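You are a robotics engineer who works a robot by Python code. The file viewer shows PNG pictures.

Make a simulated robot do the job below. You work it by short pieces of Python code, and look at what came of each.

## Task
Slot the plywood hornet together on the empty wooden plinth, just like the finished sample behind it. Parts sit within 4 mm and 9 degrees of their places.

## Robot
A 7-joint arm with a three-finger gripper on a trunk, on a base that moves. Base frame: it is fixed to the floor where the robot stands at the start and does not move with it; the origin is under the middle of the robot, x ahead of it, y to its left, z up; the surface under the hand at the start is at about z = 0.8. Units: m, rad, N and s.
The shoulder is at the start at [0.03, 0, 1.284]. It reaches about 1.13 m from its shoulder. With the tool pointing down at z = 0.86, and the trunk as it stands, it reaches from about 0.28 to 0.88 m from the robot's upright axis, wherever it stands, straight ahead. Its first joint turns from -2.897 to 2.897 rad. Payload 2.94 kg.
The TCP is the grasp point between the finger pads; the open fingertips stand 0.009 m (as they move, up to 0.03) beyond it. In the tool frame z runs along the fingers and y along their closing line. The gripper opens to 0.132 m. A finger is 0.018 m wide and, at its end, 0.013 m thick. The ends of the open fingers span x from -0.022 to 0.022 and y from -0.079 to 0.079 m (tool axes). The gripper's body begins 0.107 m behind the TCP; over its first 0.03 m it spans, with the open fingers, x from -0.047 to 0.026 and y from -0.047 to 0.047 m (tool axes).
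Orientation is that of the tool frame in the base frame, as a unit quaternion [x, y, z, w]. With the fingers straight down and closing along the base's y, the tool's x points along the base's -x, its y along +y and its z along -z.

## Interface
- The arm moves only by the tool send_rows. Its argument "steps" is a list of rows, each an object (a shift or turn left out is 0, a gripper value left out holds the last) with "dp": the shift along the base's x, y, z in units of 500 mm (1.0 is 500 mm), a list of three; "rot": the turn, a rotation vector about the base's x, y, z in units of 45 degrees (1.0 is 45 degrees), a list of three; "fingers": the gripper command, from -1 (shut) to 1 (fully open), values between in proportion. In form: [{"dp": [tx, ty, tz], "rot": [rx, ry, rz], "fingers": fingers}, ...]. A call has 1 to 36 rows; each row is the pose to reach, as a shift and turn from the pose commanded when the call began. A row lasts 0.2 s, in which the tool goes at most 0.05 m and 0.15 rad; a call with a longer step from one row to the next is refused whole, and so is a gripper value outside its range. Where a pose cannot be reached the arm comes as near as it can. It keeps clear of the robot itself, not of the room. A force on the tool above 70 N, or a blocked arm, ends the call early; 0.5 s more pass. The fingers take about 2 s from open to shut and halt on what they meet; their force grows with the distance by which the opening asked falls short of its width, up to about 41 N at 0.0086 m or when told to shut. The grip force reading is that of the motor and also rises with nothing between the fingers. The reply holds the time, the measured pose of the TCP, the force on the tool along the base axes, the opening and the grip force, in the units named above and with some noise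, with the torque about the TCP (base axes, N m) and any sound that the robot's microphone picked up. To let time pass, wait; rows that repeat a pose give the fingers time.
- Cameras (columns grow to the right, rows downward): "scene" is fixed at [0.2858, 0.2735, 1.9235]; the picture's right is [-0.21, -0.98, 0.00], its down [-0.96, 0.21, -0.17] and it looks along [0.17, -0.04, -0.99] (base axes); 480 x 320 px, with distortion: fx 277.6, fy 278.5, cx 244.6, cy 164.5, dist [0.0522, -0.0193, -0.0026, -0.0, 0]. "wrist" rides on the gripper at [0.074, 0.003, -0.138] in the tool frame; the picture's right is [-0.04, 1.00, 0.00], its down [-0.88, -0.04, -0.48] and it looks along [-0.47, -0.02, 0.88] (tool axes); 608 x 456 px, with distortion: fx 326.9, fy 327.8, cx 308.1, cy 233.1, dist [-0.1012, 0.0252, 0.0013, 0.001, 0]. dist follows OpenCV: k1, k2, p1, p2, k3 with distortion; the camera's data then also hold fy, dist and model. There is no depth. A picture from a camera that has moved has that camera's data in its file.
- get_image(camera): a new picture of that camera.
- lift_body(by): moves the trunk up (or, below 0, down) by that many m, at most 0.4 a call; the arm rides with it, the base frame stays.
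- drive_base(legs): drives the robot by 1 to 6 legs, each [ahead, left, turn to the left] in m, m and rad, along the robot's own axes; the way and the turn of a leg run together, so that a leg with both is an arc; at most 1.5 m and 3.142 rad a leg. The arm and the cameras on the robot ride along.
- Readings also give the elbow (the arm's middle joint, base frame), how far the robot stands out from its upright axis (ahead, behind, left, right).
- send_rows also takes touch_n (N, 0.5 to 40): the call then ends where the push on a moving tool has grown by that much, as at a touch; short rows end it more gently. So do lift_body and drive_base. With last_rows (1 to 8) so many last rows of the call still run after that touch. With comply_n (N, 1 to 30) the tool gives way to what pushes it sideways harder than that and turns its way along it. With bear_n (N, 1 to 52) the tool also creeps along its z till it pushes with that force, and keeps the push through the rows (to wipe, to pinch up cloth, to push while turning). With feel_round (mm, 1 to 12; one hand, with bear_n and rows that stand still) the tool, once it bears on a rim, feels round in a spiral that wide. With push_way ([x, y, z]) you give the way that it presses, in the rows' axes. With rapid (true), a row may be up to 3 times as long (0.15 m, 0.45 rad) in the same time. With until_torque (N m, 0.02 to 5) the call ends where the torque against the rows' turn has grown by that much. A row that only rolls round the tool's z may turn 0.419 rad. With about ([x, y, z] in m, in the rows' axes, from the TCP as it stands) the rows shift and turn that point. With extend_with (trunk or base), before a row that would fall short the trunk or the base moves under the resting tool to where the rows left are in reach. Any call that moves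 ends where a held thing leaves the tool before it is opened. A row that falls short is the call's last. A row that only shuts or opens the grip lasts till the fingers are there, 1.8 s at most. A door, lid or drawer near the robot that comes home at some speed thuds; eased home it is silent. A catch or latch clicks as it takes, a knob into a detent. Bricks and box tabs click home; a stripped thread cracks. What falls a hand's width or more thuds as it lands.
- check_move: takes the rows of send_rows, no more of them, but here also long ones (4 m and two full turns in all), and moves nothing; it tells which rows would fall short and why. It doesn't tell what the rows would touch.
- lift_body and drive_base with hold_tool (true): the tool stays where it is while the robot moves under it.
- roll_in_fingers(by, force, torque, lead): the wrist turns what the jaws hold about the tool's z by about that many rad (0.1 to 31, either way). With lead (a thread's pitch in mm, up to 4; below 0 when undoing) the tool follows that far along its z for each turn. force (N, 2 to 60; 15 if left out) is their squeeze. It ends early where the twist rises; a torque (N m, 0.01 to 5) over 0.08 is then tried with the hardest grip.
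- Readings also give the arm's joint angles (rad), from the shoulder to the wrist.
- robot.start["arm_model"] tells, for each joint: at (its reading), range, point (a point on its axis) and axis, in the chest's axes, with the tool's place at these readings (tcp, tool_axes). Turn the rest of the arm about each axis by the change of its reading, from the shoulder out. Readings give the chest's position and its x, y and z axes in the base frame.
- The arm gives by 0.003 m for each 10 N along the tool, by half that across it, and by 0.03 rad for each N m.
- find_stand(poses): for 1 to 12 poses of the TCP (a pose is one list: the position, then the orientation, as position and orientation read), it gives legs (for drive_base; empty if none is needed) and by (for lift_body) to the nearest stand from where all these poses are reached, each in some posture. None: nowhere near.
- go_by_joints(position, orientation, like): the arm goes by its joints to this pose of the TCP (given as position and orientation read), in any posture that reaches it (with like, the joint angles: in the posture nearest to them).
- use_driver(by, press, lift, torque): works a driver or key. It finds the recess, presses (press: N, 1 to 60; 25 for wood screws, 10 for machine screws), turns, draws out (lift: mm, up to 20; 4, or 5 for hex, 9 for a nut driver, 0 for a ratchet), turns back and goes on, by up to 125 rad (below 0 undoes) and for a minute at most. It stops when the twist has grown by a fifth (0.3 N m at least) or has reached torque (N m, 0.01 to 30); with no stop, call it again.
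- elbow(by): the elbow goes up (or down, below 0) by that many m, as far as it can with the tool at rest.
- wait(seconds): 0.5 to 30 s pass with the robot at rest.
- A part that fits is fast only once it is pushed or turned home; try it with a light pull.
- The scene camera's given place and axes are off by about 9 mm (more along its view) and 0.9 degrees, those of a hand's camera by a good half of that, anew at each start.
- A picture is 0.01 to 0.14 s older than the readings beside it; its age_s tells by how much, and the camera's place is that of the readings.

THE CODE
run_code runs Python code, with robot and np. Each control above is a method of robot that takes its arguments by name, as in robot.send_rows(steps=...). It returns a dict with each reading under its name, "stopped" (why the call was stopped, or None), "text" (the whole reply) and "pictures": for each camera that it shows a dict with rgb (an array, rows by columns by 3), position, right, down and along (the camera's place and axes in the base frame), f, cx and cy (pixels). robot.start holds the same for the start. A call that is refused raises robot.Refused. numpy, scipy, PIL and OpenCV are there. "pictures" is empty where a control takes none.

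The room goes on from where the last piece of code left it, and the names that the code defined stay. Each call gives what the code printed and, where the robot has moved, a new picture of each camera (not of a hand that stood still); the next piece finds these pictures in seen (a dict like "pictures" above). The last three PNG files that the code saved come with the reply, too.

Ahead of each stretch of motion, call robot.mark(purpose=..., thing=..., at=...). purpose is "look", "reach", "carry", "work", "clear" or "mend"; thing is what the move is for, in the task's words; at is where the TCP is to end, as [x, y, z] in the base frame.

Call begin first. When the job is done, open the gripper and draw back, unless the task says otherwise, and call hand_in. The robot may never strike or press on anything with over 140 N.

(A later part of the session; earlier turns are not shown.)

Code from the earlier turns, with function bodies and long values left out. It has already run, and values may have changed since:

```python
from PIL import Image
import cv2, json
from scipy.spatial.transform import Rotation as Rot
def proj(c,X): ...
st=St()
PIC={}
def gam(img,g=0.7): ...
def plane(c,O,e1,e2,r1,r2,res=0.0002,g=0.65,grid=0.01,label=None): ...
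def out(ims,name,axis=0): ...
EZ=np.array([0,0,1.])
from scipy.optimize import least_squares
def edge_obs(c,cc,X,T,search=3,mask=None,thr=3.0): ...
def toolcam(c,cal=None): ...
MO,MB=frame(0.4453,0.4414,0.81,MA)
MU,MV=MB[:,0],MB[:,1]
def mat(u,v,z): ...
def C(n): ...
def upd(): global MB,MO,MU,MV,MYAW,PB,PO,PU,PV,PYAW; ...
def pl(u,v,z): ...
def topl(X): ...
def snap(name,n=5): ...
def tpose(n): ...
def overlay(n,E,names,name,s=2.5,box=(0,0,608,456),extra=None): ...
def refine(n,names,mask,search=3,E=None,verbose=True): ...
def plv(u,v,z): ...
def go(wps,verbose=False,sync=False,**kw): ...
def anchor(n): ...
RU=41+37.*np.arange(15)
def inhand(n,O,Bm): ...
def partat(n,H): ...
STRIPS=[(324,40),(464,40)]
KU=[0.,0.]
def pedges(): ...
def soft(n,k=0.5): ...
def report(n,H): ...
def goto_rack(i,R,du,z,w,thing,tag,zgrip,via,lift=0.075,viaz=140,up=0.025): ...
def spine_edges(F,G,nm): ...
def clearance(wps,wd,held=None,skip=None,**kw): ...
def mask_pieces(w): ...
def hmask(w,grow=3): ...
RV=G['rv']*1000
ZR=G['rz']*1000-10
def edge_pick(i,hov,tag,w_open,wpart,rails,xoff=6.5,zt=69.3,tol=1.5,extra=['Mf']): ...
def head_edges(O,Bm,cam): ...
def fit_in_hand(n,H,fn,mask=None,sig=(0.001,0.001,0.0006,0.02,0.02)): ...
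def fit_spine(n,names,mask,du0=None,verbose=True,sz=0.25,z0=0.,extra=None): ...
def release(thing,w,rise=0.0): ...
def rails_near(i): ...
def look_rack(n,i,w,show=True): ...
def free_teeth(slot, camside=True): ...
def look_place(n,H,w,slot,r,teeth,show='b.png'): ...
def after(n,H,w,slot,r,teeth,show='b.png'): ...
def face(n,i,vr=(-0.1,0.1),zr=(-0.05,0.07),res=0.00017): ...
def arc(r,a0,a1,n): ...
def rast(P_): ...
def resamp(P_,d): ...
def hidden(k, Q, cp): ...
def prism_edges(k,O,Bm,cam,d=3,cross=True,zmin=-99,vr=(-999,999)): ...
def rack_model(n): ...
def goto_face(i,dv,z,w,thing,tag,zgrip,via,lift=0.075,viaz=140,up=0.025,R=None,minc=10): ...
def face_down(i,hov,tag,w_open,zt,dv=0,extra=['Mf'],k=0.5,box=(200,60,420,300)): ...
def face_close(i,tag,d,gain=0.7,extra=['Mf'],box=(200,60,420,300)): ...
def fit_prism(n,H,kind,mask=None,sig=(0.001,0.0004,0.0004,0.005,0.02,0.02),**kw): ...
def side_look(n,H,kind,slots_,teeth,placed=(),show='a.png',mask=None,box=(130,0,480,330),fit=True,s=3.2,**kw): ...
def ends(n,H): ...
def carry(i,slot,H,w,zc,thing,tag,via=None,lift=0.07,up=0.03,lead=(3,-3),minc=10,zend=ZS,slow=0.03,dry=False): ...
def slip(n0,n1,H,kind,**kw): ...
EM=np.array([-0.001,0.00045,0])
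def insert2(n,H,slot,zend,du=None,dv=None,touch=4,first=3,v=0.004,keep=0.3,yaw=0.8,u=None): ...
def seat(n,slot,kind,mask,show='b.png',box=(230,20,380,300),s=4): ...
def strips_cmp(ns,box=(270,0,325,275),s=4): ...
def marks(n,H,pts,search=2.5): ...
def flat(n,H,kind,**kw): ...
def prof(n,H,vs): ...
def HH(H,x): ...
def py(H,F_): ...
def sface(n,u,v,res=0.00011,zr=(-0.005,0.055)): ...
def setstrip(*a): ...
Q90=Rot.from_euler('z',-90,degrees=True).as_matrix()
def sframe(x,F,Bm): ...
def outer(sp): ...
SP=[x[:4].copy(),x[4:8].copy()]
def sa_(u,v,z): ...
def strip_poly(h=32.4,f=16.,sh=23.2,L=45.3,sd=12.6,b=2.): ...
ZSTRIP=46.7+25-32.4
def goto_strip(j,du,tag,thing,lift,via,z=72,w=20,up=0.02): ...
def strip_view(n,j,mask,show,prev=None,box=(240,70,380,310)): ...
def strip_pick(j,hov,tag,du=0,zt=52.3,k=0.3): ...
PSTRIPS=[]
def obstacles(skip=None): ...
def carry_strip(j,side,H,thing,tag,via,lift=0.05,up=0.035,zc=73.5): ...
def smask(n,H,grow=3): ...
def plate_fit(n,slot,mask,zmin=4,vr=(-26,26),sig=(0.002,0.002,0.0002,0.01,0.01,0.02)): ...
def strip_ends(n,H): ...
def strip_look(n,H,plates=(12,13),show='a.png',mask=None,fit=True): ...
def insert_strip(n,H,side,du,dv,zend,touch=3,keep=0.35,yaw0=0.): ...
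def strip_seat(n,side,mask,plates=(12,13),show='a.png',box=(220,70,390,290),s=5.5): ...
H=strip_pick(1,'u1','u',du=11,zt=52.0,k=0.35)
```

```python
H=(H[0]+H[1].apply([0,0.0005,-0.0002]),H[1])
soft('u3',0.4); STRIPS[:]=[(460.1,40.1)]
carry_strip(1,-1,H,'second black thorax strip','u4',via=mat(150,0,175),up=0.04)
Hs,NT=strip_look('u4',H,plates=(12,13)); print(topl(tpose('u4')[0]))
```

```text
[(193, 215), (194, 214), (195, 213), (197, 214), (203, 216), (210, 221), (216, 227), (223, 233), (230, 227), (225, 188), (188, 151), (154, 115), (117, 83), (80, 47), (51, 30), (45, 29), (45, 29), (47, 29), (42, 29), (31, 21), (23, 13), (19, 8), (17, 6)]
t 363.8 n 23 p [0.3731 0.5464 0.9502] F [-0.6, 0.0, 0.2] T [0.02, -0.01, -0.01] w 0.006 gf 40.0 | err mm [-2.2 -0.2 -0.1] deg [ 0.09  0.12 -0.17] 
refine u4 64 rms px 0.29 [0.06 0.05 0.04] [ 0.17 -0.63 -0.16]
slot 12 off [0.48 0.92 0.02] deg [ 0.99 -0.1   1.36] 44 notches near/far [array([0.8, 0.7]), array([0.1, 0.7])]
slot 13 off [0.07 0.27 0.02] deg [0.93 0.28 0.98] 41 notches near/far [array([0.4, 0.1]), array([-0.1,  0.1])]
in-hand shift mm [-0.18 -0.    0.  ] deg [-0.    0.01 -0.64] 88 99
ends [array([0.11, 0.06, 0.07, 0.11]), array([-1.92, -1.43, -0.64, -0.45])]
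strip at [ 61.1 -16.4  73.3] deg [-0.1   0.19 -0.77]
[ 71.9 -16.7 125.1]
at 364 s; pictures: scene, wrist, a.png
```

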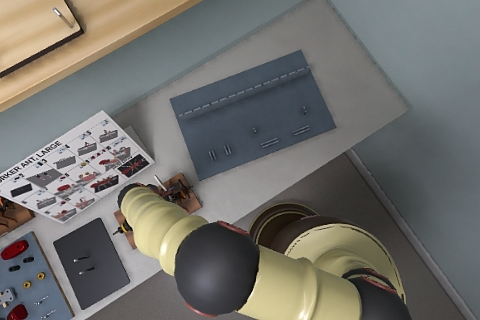

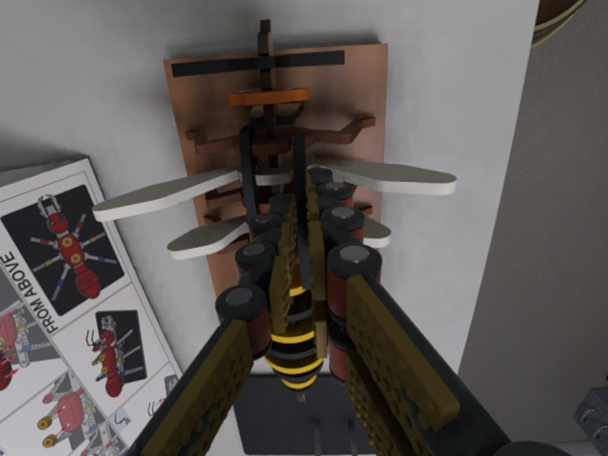

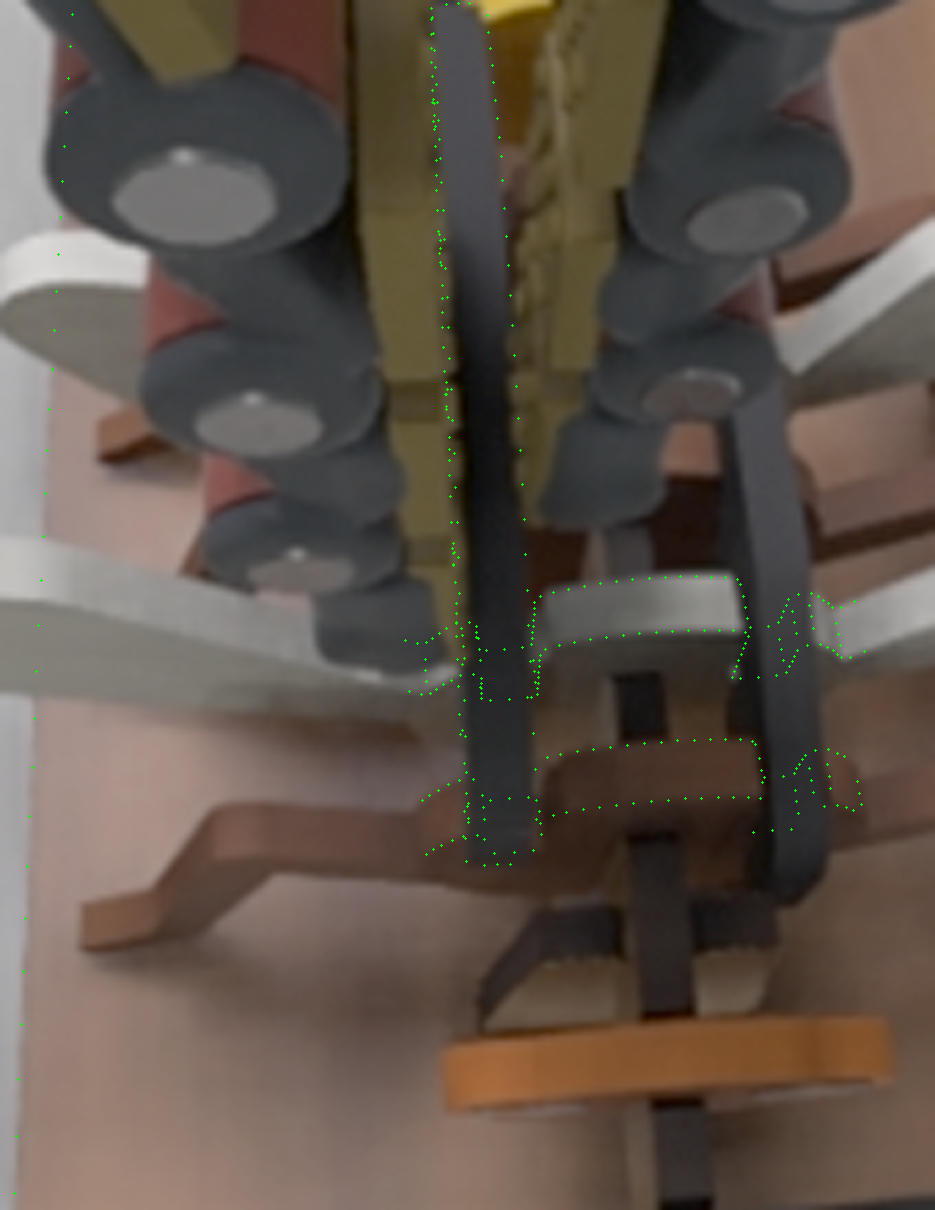

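```python
r=insert_strip('u4',Hs,-1,0.35,0.25,48.2,keep=0.3)
snap('u5'); Hs2,NT=strip_look('u5',Hs,plates=(12,13)); print(topl(tpose('u5')[0]))
```

```text
correction [0.39 1.17] expected drift [-0.14  0.98] down -25.2
STOP: stopped in row 10: the force on the tool changed by as much as was asked; t
t 366.2 n 11 p [0.376  0.5478 0.9343] F [-0.3, 0.1, -0.6] T [-0.04, 0.07, -0.02] w 0.006 gf 40.2 | err mm [-0.7  1.1 -0.2] deg [-0.13  0.29  0.16] 
refine u5 60 rms px 0.24 [-0.09 -0.06 -0.03] [ 0.41 -0.41 -0.21]
slot 12 off [0.38 1.38 0.03] deg [ 1.09 -0.22  0.69] 38 notches near/far [array([0.5, 1.2]), array([0.2, 1.2])]
slot 13 off [-0.22  1.06  0.03] deg [ 0.61  0.1  -0.25] 39 notches near/far [array([-0.3,  0.9]), array([-0.1,  0.9])]
in-hand shift mm [ 0.21  0.   -0.  ] deg [-0.   -0.26  0.11] 80 99
ends [array([3.25, 1.97, 1.9 , 1.88]), array([-1.27, -1.18, -1.07, -0.91])]
strip at [ 61.4 -13.3  57.1] deg [-0.55 -0.13  0.3 ]
[ 71.9 -13.  108.9]
at 366 s; pictures: scene, wrist, a.png
```

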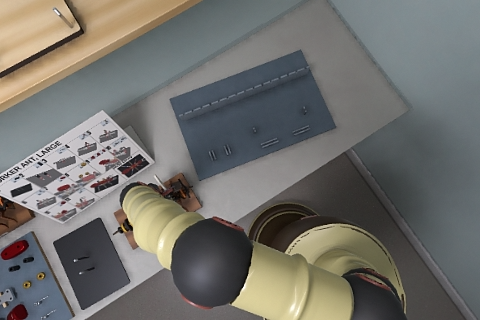

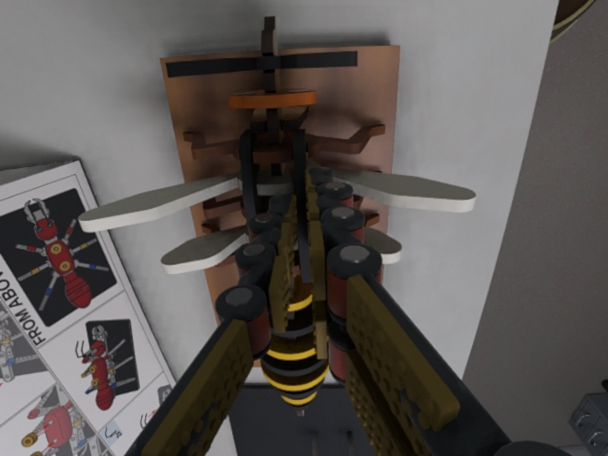

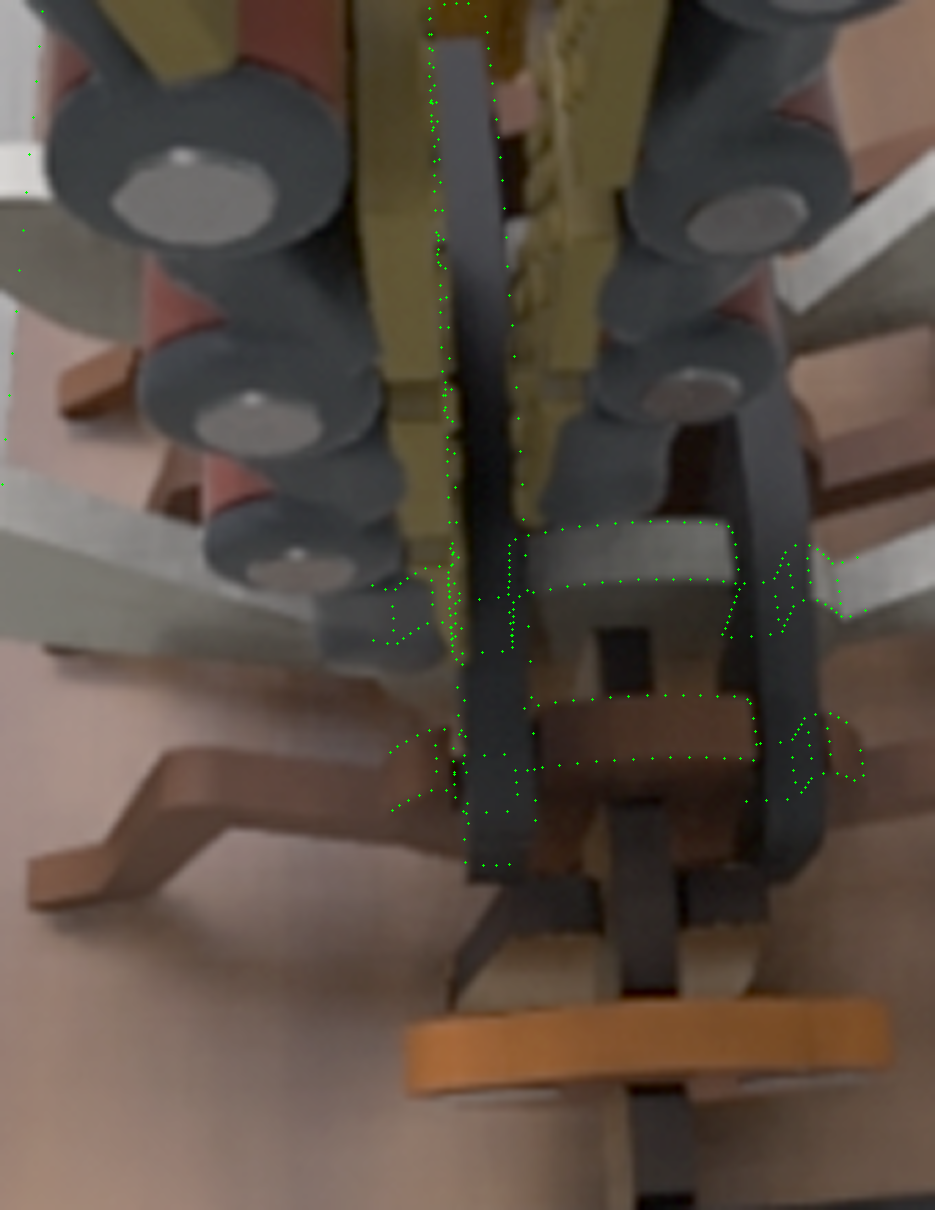

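```python
print(st.r['text'])
t=toolcam(PIC['u5'])
def strip_ends2(n,H,search=9):
    o=[]
    for y,z in ((45.3,3.0),(-44.6,21.7)):
        X=H[1].apply(np.array([(x,y,z) for x in (-1.5,-0.5,0.5,1.5)])/1000)+H[0]; T=np.tile(H[1].apply([1,0,0]),(4,1))
        uv,nn,ok=edge_obs(PIC[n],t,X,T,search=search,thr=1); o.append((uv[:,1]-proj(t,X)[:,1]).round(2))
    return o
print(strip_ends2('u4',Hs),strip_ends2('u5',Hs))
ims=[cv2.resize(gam(PIC[n]['rgb'][110:300,235:335],0.42)[::-1,::-1].copy(),None,fx=6.5,fy=6.5,interpolation=cv2.INTER_CUBIC) for n in ('u4','u5')]
out(ims,'a.png',1)
```

```text
t: 366.2
position: [0.3759, 0.5478, 0.9344]
orientation: [0.82, -0.572, 0.0, 0.002]
ft_force: [-0.3, 0.1, -0.6]
ft_torque: [-0.04, 0.07, -0.02]
grip_width: 0.006
grasp_force: 40.2
joint angles: [-0.981, 0.436, 0.745, 1.393, 0.005, 0.564, -0.96]
elbow: [0.2278, 0.3309, 1.5334]
joints allow a turn about the tool's z of: [3.84, -1.92]
trunk travel left (down, up): [-0.347, 0.193]
robot x, y, heading: [0.0173, 0.0646, -0.016]
stands out: [0.416, 0.288, 0.549, 0.27]
chest position: [0.0228, 0.0755, 1.2825]
chest axes: [[0.9999, -0.0156, -0.0031], [0.0156, 0.9999, -0.0049], [0.0032, 0.0048, 1.0]]
stopped in row 10: the force on the tool changed by as much as was asked; the commanded pose now lies on the row's line, as far along as the tool got
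[array([-5.71, -5.63, -5.52, -5.27]), array([2.51, 1.87, 0.84, 0.59])] [array([-3.98, -3.62, -3.52, -3.5 ]), array([9.25, 9.83, 8.64, 7.13])]
at 366 s; pictures: a.png
```

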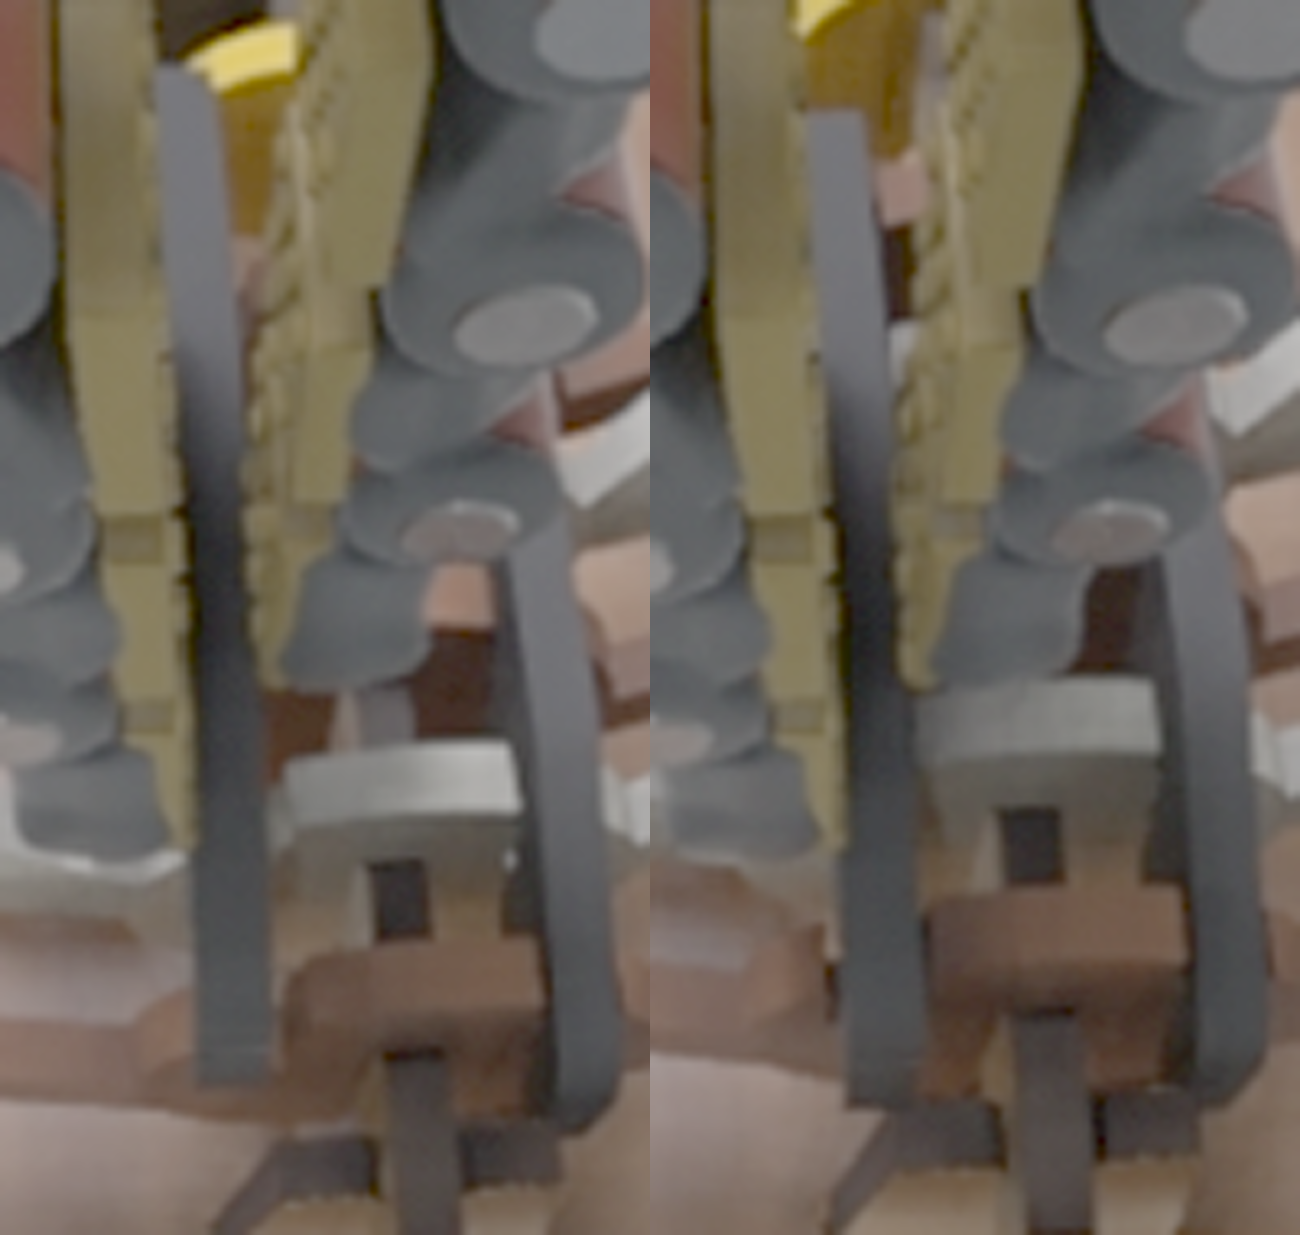

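```python
def endpx(n,H,search=2.5,xs=(-2,-1,0)):
    o=[]
    for y,z in ((45.3,3.0),(-44.6,21.7)):
        X=H[1].apply(np.array([(x,y,z) for x in xs])/1000)+H[0]; T=np.tile(H[1].apply([1,0,0]),(len(xs),1))
        uv,nn,ok=edge_obs(PIC[n],t,X,T,search=search,thr=1); o.append(uv[:,1])
    return np.array(o)
def turned(H,th,c=(11,27)):
    R=Rot.from_rotvec([np.radians(th),0,0]); c=np.array([0,*c])/1000
    return H[0]+H[1].apply(c-R.apply(c)),H[1]*R
b=endpx('u3',Hs,xs=(-1,0,1,2)); a=endpx('u5',turned(Hs,5.5),xs=(-1,0,1,2)); print(b.round(2),a.round(2)); dy=(a-b).mean(1); print(dy)
FE=np.array([(45.3,3.0),(-44.6,21.7)])
sol=least_squares(lambda x:np.r_[(py(turned(Hs,x[0],x[1:]),FE)-py(Hs,FE)-dy)/0.25,(x[1]-9)/5,(x[2]-27)/2.5],[5,11,27]); xt=sol.x
print(xt.round(2),np.sqrt(np.diag(np.linalg.inv(sol.jac.T@sol.jac))).round(2),sol.fun.round(2))
Ht=turned(Hs,xt[0],xt[1:]); Ht2,NT=strip_look('u5',Ht,plates=(12,13))
```

```text
[[132.19 132.12 131.9  131.73]
 [288.78 288.76 288.72 288.68]] [[128.5  128.72 128.65 128.6 ]
 [282.48 282.42 282.31 282.18]]
[-3.36710605 -6.38883829]
[ 5.61  9.02 29.18] [0.52 5.   1.58] [ 0.65 -0.28  0.    0.87]
refine u5 61 rms px 0.24 [-0.1  -0.06 -0.03] [ 0.41 -0.41 -0.22]
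slot 12 off [0.38 1.38 0.03] deg [ 1.09 -0.22  0.69] 38 notches near/far [array([0.5, 1.2]), array([0.2, 1.1])]
slot 13 off [-0.22  1.05  0.03] deg [ 0.61  0.1  -0.24] 39 notches near/far [array([-0.3,  0.9]), array([-0.1,  0.9])]
in-hand shift mm [ 0.01  0.   -0.  ] deg [-0.   -0.07 -0.22] 91 105
ends [array([0.4 , 0.21, 0.16, 0.16]), array([-0.03, -0.07, -0.03,  0.01])]
strip at [ 64.3 -13.1  56.3] deg [-0.33 -5.74 -0.02]
at 366 s; pictures: a.png
```

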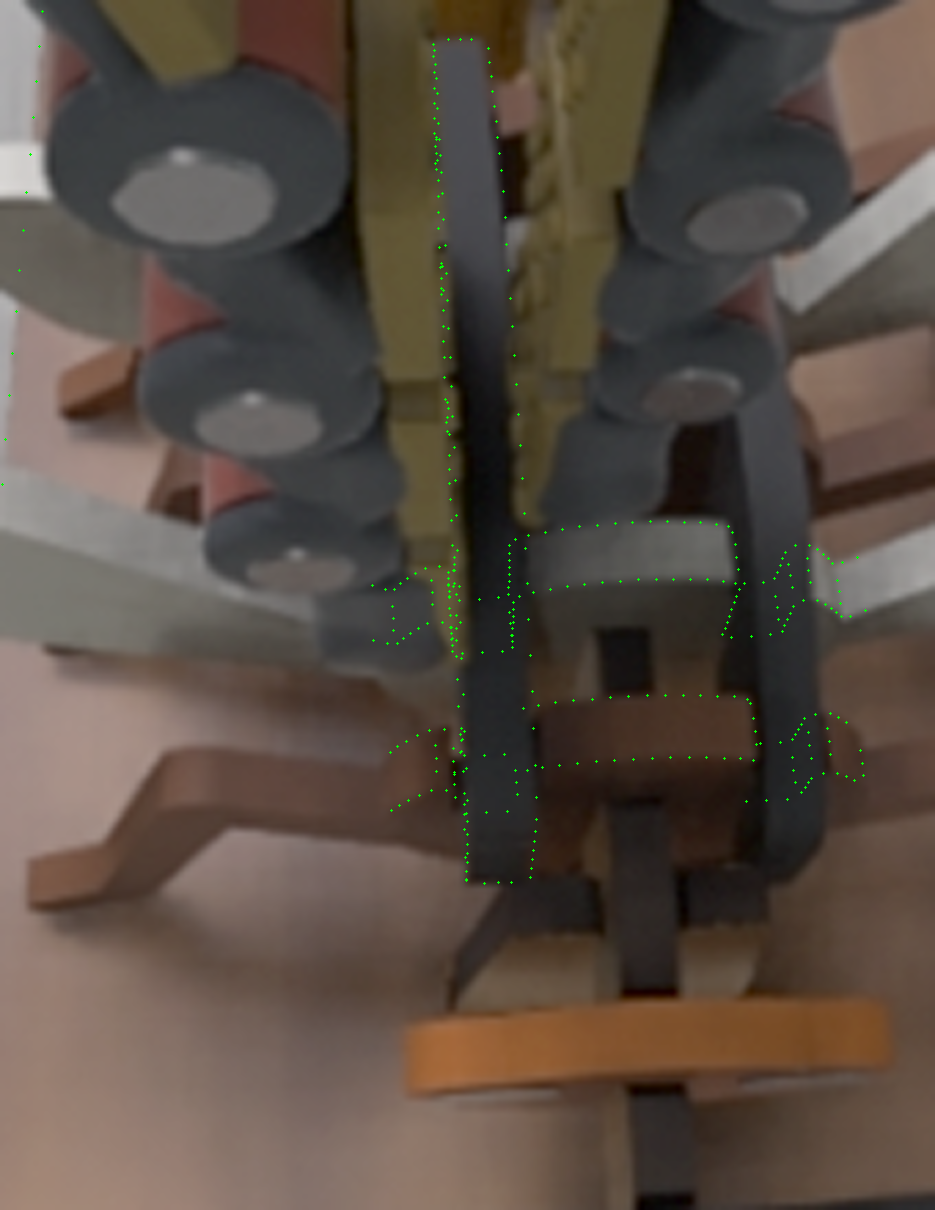

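```python
O,Rk=partat('u5',Ht2); p,R=tpose('u5'); Ot,Bt=sframe([61.2,-13.9,56.0,0],pl,PB)
rv=(Rot.from_matrix(PB).inv()*Rk*Rot.from_matrix(Q90).inv()).as_rotvec(); dR=Rot.from_rotvec(PB@np.array([-0.5*rv[0],-rv[1],0]))
pn=Ot+dR.apply(p-O); e=st.pa-st.p; print(topl(p),topl(pn),e)
robot.mark(purpose='mend',thing='second black thorax strip',at=pn.tolist())
r=go([(st.p+(pn-p)+0.3*(e-EM)*[1,1,0],dR*st.R,None)],v=0.001,w=0.02,ease=False,touch_n=3)
snap('u6'); print(endpx('u6',Ht2,search=4,xs=(-1,0,1,2)).round(2)); Ht3,NT=strip_look('u6',Ht2,plates=(12,13)); print(topl(tpose('u6')[0]))
```

```text
[ 71.9 -13.  108.9] [ 74.  -14.  107.5] [-0.00067942  0.00107    -0.00016902]
STOP: stopped in row 5: the force on the tool changed by as much as was asked; th
t 367.8 n 6 p [0.3764 0.5474 0.9354] F [-1.1, 0.7, -0.2] T [0.0, -0.01, -0.03] w 0.006 gf 40.5 | err mm [-0.3  0.7  0.9] deg [ 3.19  1.24 -0.  ] 
[[128.92 126.91 126.92 127.41]
 [282.48 282.43 282.32 282.24]]
refine u6 59 rms px 0.26 [0.01 0.03 0.03] [ 0.06 -0.37 -0.5 ]
slot 12 off [-0.76  1.29  0.01] deg [ 0.8  -0.56  0.4 ] 42 notches near/far [array([-0.8,  1.1]), array([-1. ,  1.1])]
slot 13 off [-1.59  0.65  0.08] deg [ 1.47  0.19 -1.66] 58 notches near/far [array([-2. ,  0.4]), array([-1.1,  0.3])]
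in-hand shift mm [ 0.05 -0.   -0.  ] deg [ 0.   -0.02  0.11] 91 105
ends [array([1.01, 0.25, 1.12, 0.95]), array([-0.05, -0.06, -0.03,  0.01])]
strip at [ 61.1 -13.2  57.9] deg [-0.2  -2.17 -0.03]
[ 72.  -13.3 109.8]
at 368 s; pictures: scene, wrist, a.png
```

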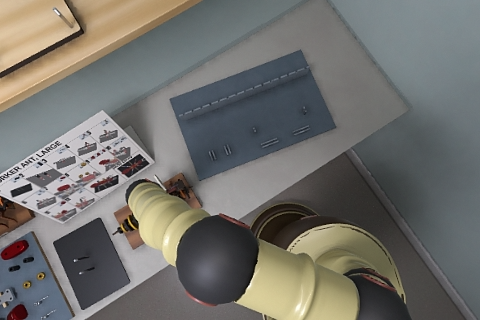

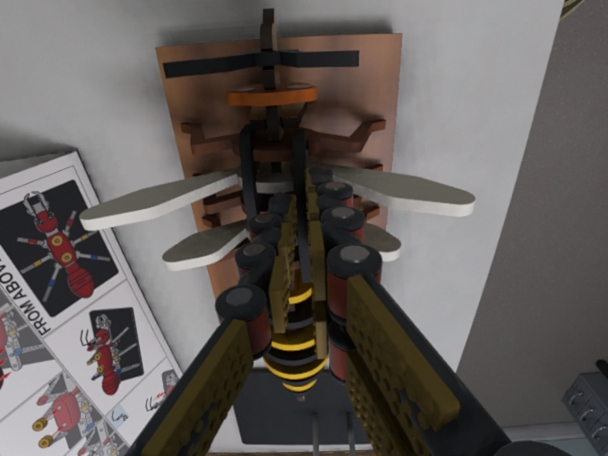

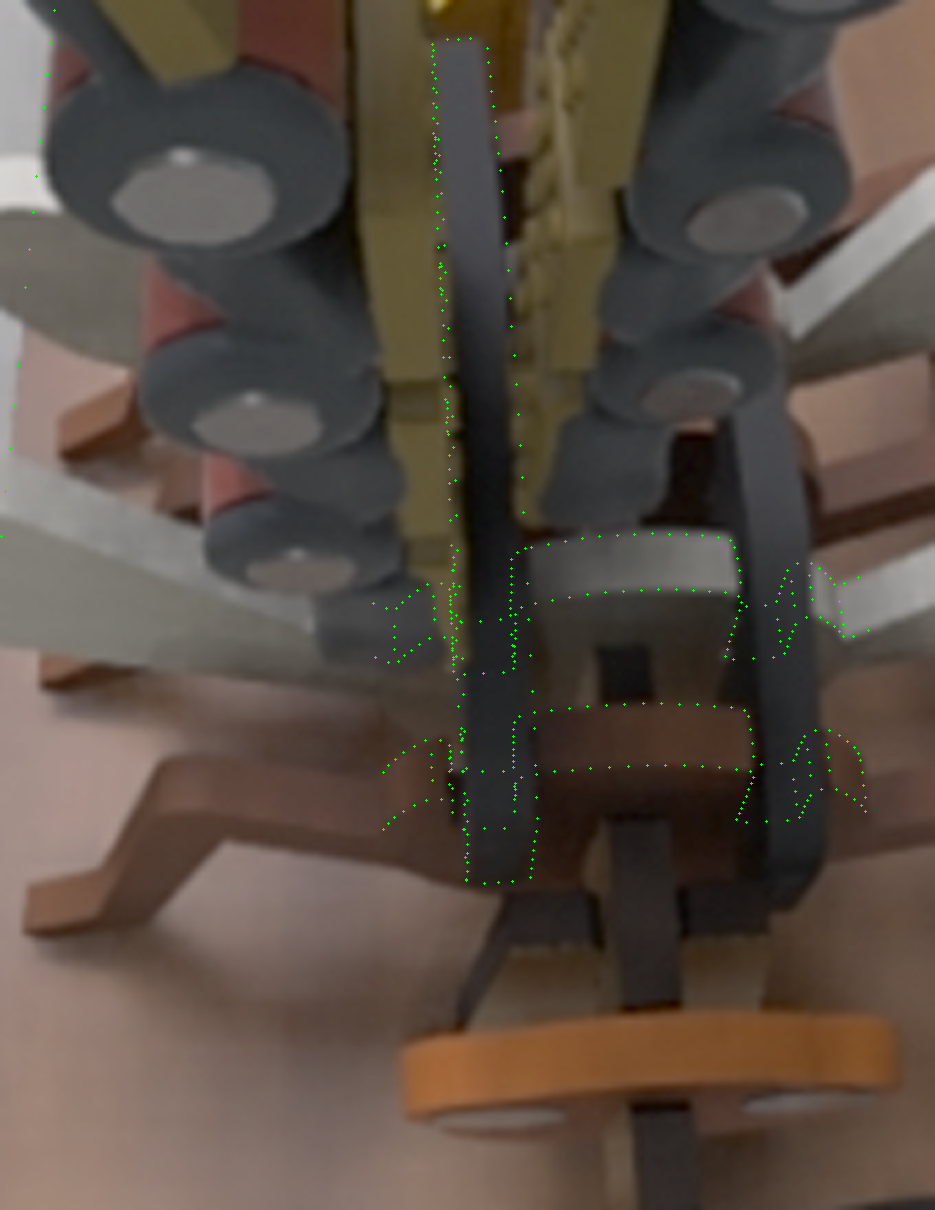

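```python
anchor('u6'); st.p=st.p-EM*0.5
O,Rk=partat('u6',Ht3); p,R=tpose('u6'); Ot,Bt=sframe([60.9,-14.5,58.0,0],pl,PB)
rv=(Rot.from_matrix(PB).inv()*Rk*Rot.from_matrix(Q90).inv()).as_rotvec(); dR=Rot.from_rotvec(PB@np.array([0,-rv[1],0]))
pn=Ot+dR.apply(p-O); print(topl(p),topl(pn))
robot.mark(purpose='mend',thing='second black thorax strip',at=pn.tolist())
r=go([(st.p+plv(0,-1.3,0.3),None,None),(st.p+(pn-p),dR*st.R,None)],v=0.0008,w=0.015,ease=False,blend=0,touch_n=4)
snap('u7'); print(endpx('u7',Ht3,search=3,xs=(-1,0,1,2)).round(2)); Ht4,NT=strip_look('u7',Ht3,plates=(12,13)); print(topl(tpose('u7')[0]))
```

```text
[ 72.  -13.3 109.8] [ 73.7 -14.5 109.5]
t 369.1 n 5 p [0.3753 0.5447 0.9343] F [0.6, 0.5, -0.7] T [-0.01, -0.04, -0.03] w 0.006 gf 40.0 | err mm [-1.  -0.  -0.3] deg [ 0.5  -0.11 -0.1 ] 
[[128.59 128.59 128.52 128.49]
 [285.17 283.82 282.1  281.59]]
refine u7 62 rms px 0.28 [-0.02  0.06  0.03] [-0.52  0.03  0.06]
slot 12 off [0.54 0.05 0.02] deg [ 1.08 -0.21  0.22] 44 notches near/far [array([ 0.6, -0.2]), array([ 0.4, -0.2])]
slot 13 off [-0.02  0.28  0.08] deg [ 0.34  0.27 -2.35] 61 notches near/far [array([-0.6,  0.2]), array([0.6, 0.2])]
in-hand shift mm [-0.04 -0.   -0.  ] deg [ 0.   -0.03  0.06] 87 105
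ends [array([0.28, 0.25, 0.23, 0.22]), array([-2.79, -1.78, -0.42,  0.45])]
strip at [ 60.4 -15.5  57.9] deg [-0.01  0.44 -0.03]
[ 73.5 -15.8 109.3]
at 369 s; pictures: scene, wrist, a.png
```

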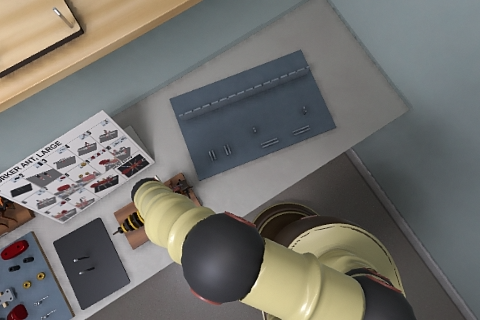

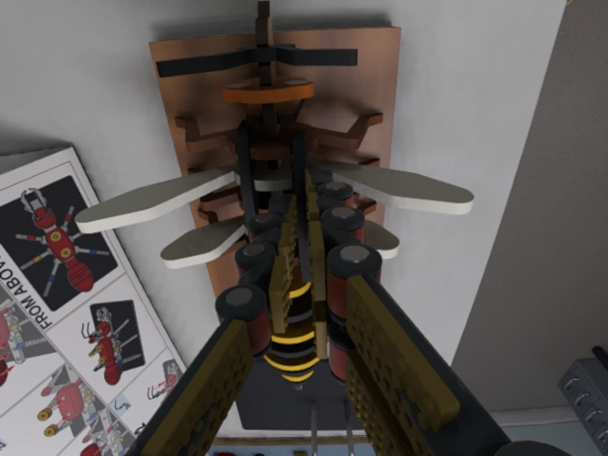

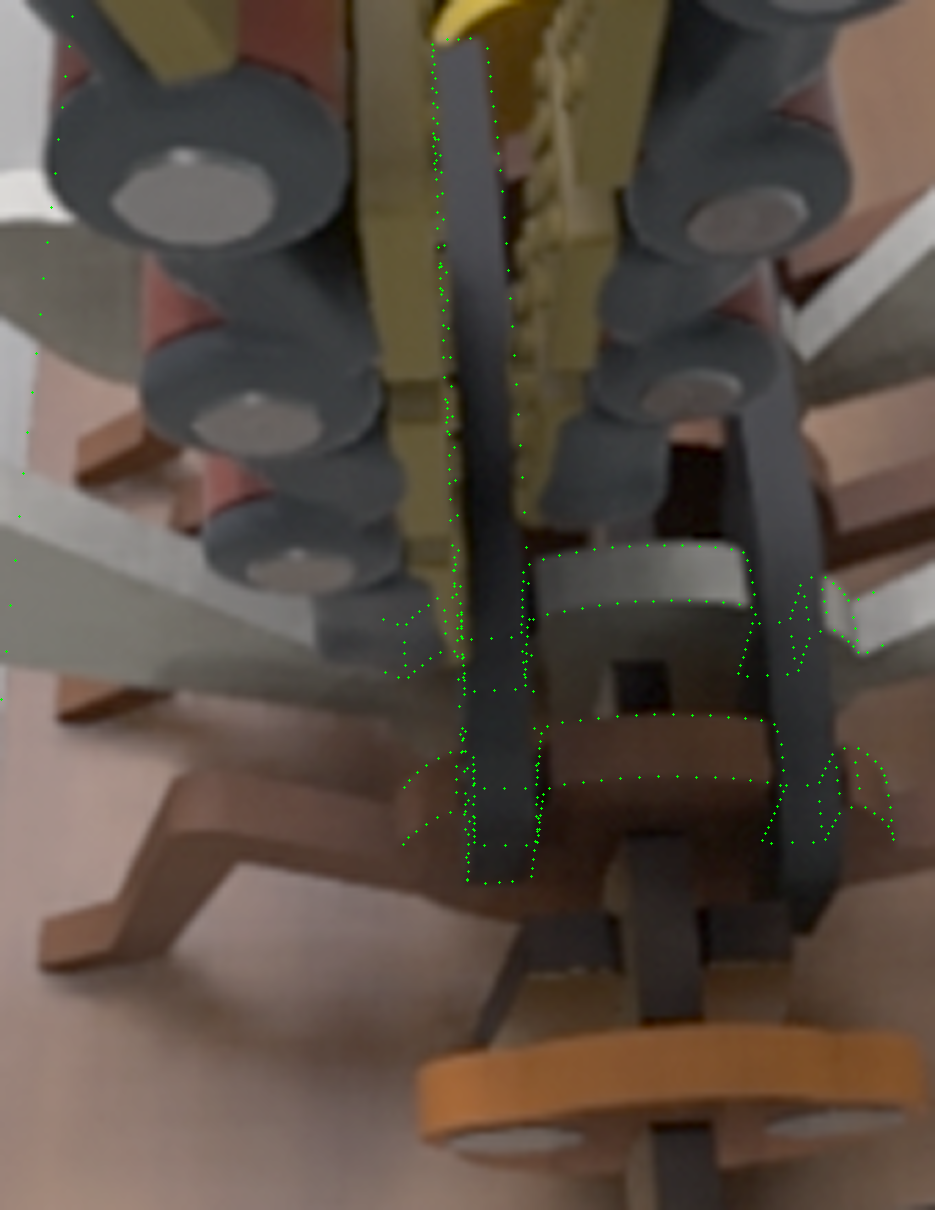

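```python
robot.mark(purpose='carry',thing='second black thorax strip',at=(st.p+plv(0.6,0.5,-8.4)).tolist())
p0=st.p.copy()
r=go([(p0+plv(0.6,0.5,-0.8),None,None),(p0+plv(0.6,0.5,-8.4),None,None)],v=[0.001,0.0018],ease=False,blend=0,touch_n=4)
snap('u8'); print(endpx('u8',Ht4,search=4,xs=(-1,0,1,2)).round(2)); Ht5,NT=strip_look('u8',Ht4,plates=(12,13)); print(topl(tpose('u8')[0]))
```

```text
STOP: stopped in row 5: the force on the tool changed by as much as was asked; th
t 370.6 n 6 p [0.376  0.5443 0.9334] F [-0.4, 0.1, 1.1] T [-0.01, 0.02, 0.02] w 0.006 gf 40.2 | err mm [-0.8 -0.1 -0.3] deg [ 0.38  0.01 -0.04] 
[[128.63 124.79 123.23 124.23]
 [286.65 287.64 286.08 284.34]]
refine u8 64 rms px 0.35 [-0.04 -0.07  0.03] [ 0.3   0.48 -0.39]
slot 12 off [0.53 0.78 0.02] deg [ 0.88 -0.28  0.43] 41 notches near/far [array([0.6, 0.6]), array([0.4, 0.6])]
slot 13 off [0.07 0.81 0.09] deg [ 2.08  0.47 -1.42] 62 notches near/far [array([-0.2,  0.4]), array([0.5, 0.4])]
in-hand shift mm [ 0.01 -0.   -0.  ] deg [0.   0.03 0.07] 89 105
ends [array([0.24, 0.28, 0.28, 1.71]), array([-0.1 , -0.15, -5.88, -2.21])]
strip at [ 61.1 -13.8  56.4] deg [-0.02  0.3   0.1 ]
[ 74.2 -14.  107.9]
at 371 s; pictures: scene, wrist, a.png
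```

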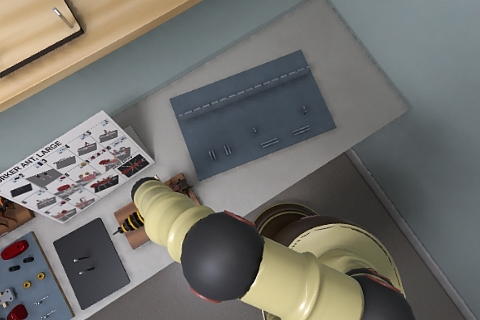

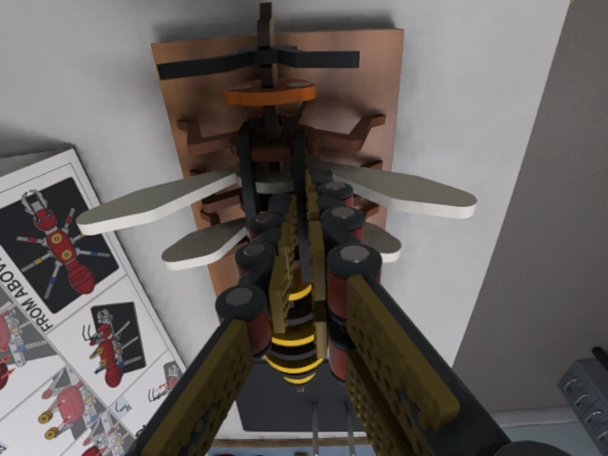

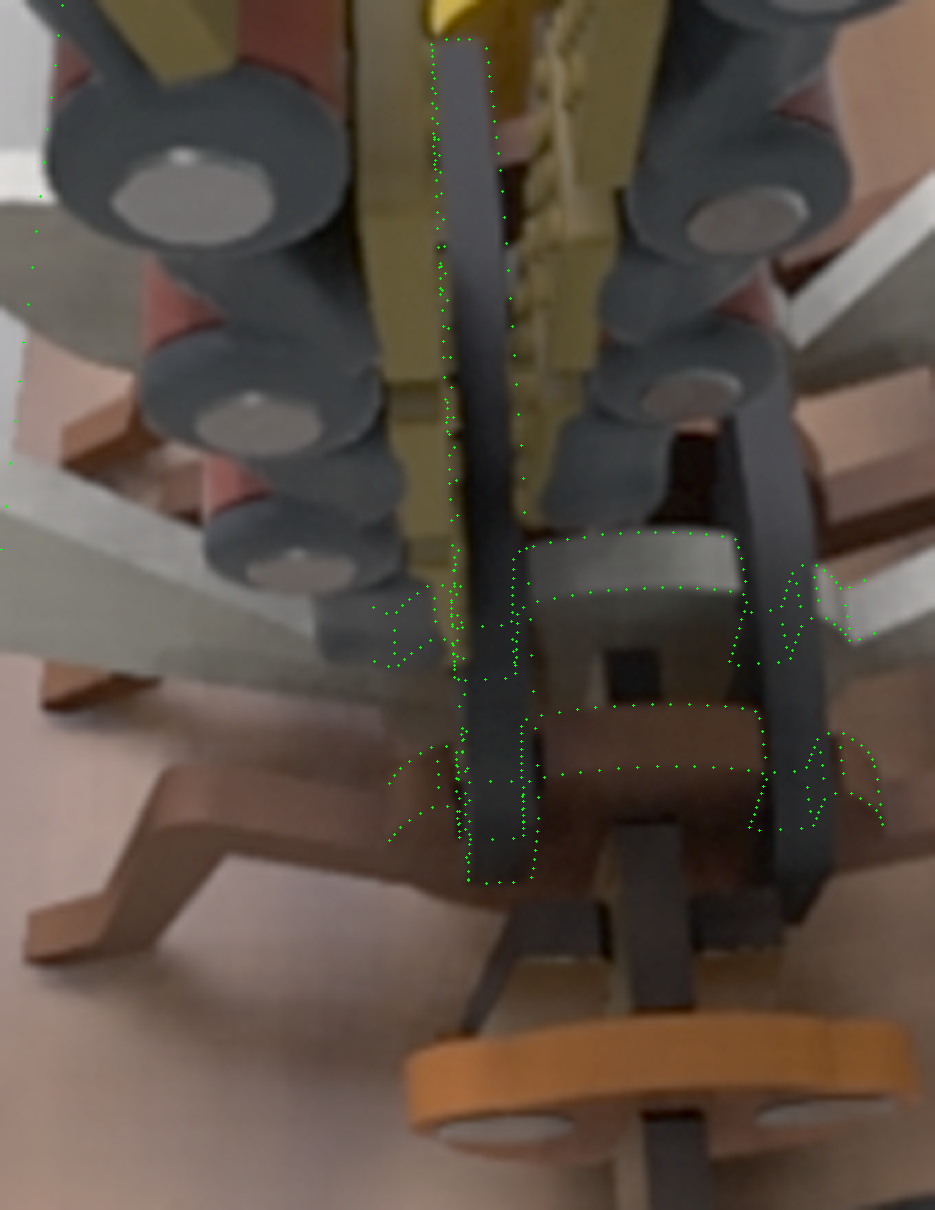

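```python
print(st.r['text'].split('\n')[-1])
def topv(n,z,u=(68,112),v=(-28,28),res=0.00007): return plane(C(n),pl(0,0,z),PV,-PU,(v[0]/1000,v[1]/1000),(-u[1]/1000,-u[0]/1000),res,g=0.45,grid=0.005,label=n+' z%g'%z)
out([np.concatenate([topv('u4',70),topv('u7',70)],1),np.concatenate([topv('u8',70),topv('t6',70)],1)],'a.png')
# notch widths from the face-on views of the rack
ims=[plane(C(n),mat(RU[i-1]+3,RV,ZR),MV,EZ,(-0.028,0.028),(-0.003,0.033),0.00007,g=0.6,grid=0.005,label=n) for n,i in (('i2',11),('k2',11),('j2',4),('k2',8))]
out([np.concatenate(ims[:2],1),np.concatenate(ims[2:],1)],'b.png')
```

```text
stopped in row 5: the force on the tool changed by as much as was asked; the commanded pose now lies on the row's line, as far along as the tool got
at 371 s; pictures: a.png, b.png
```

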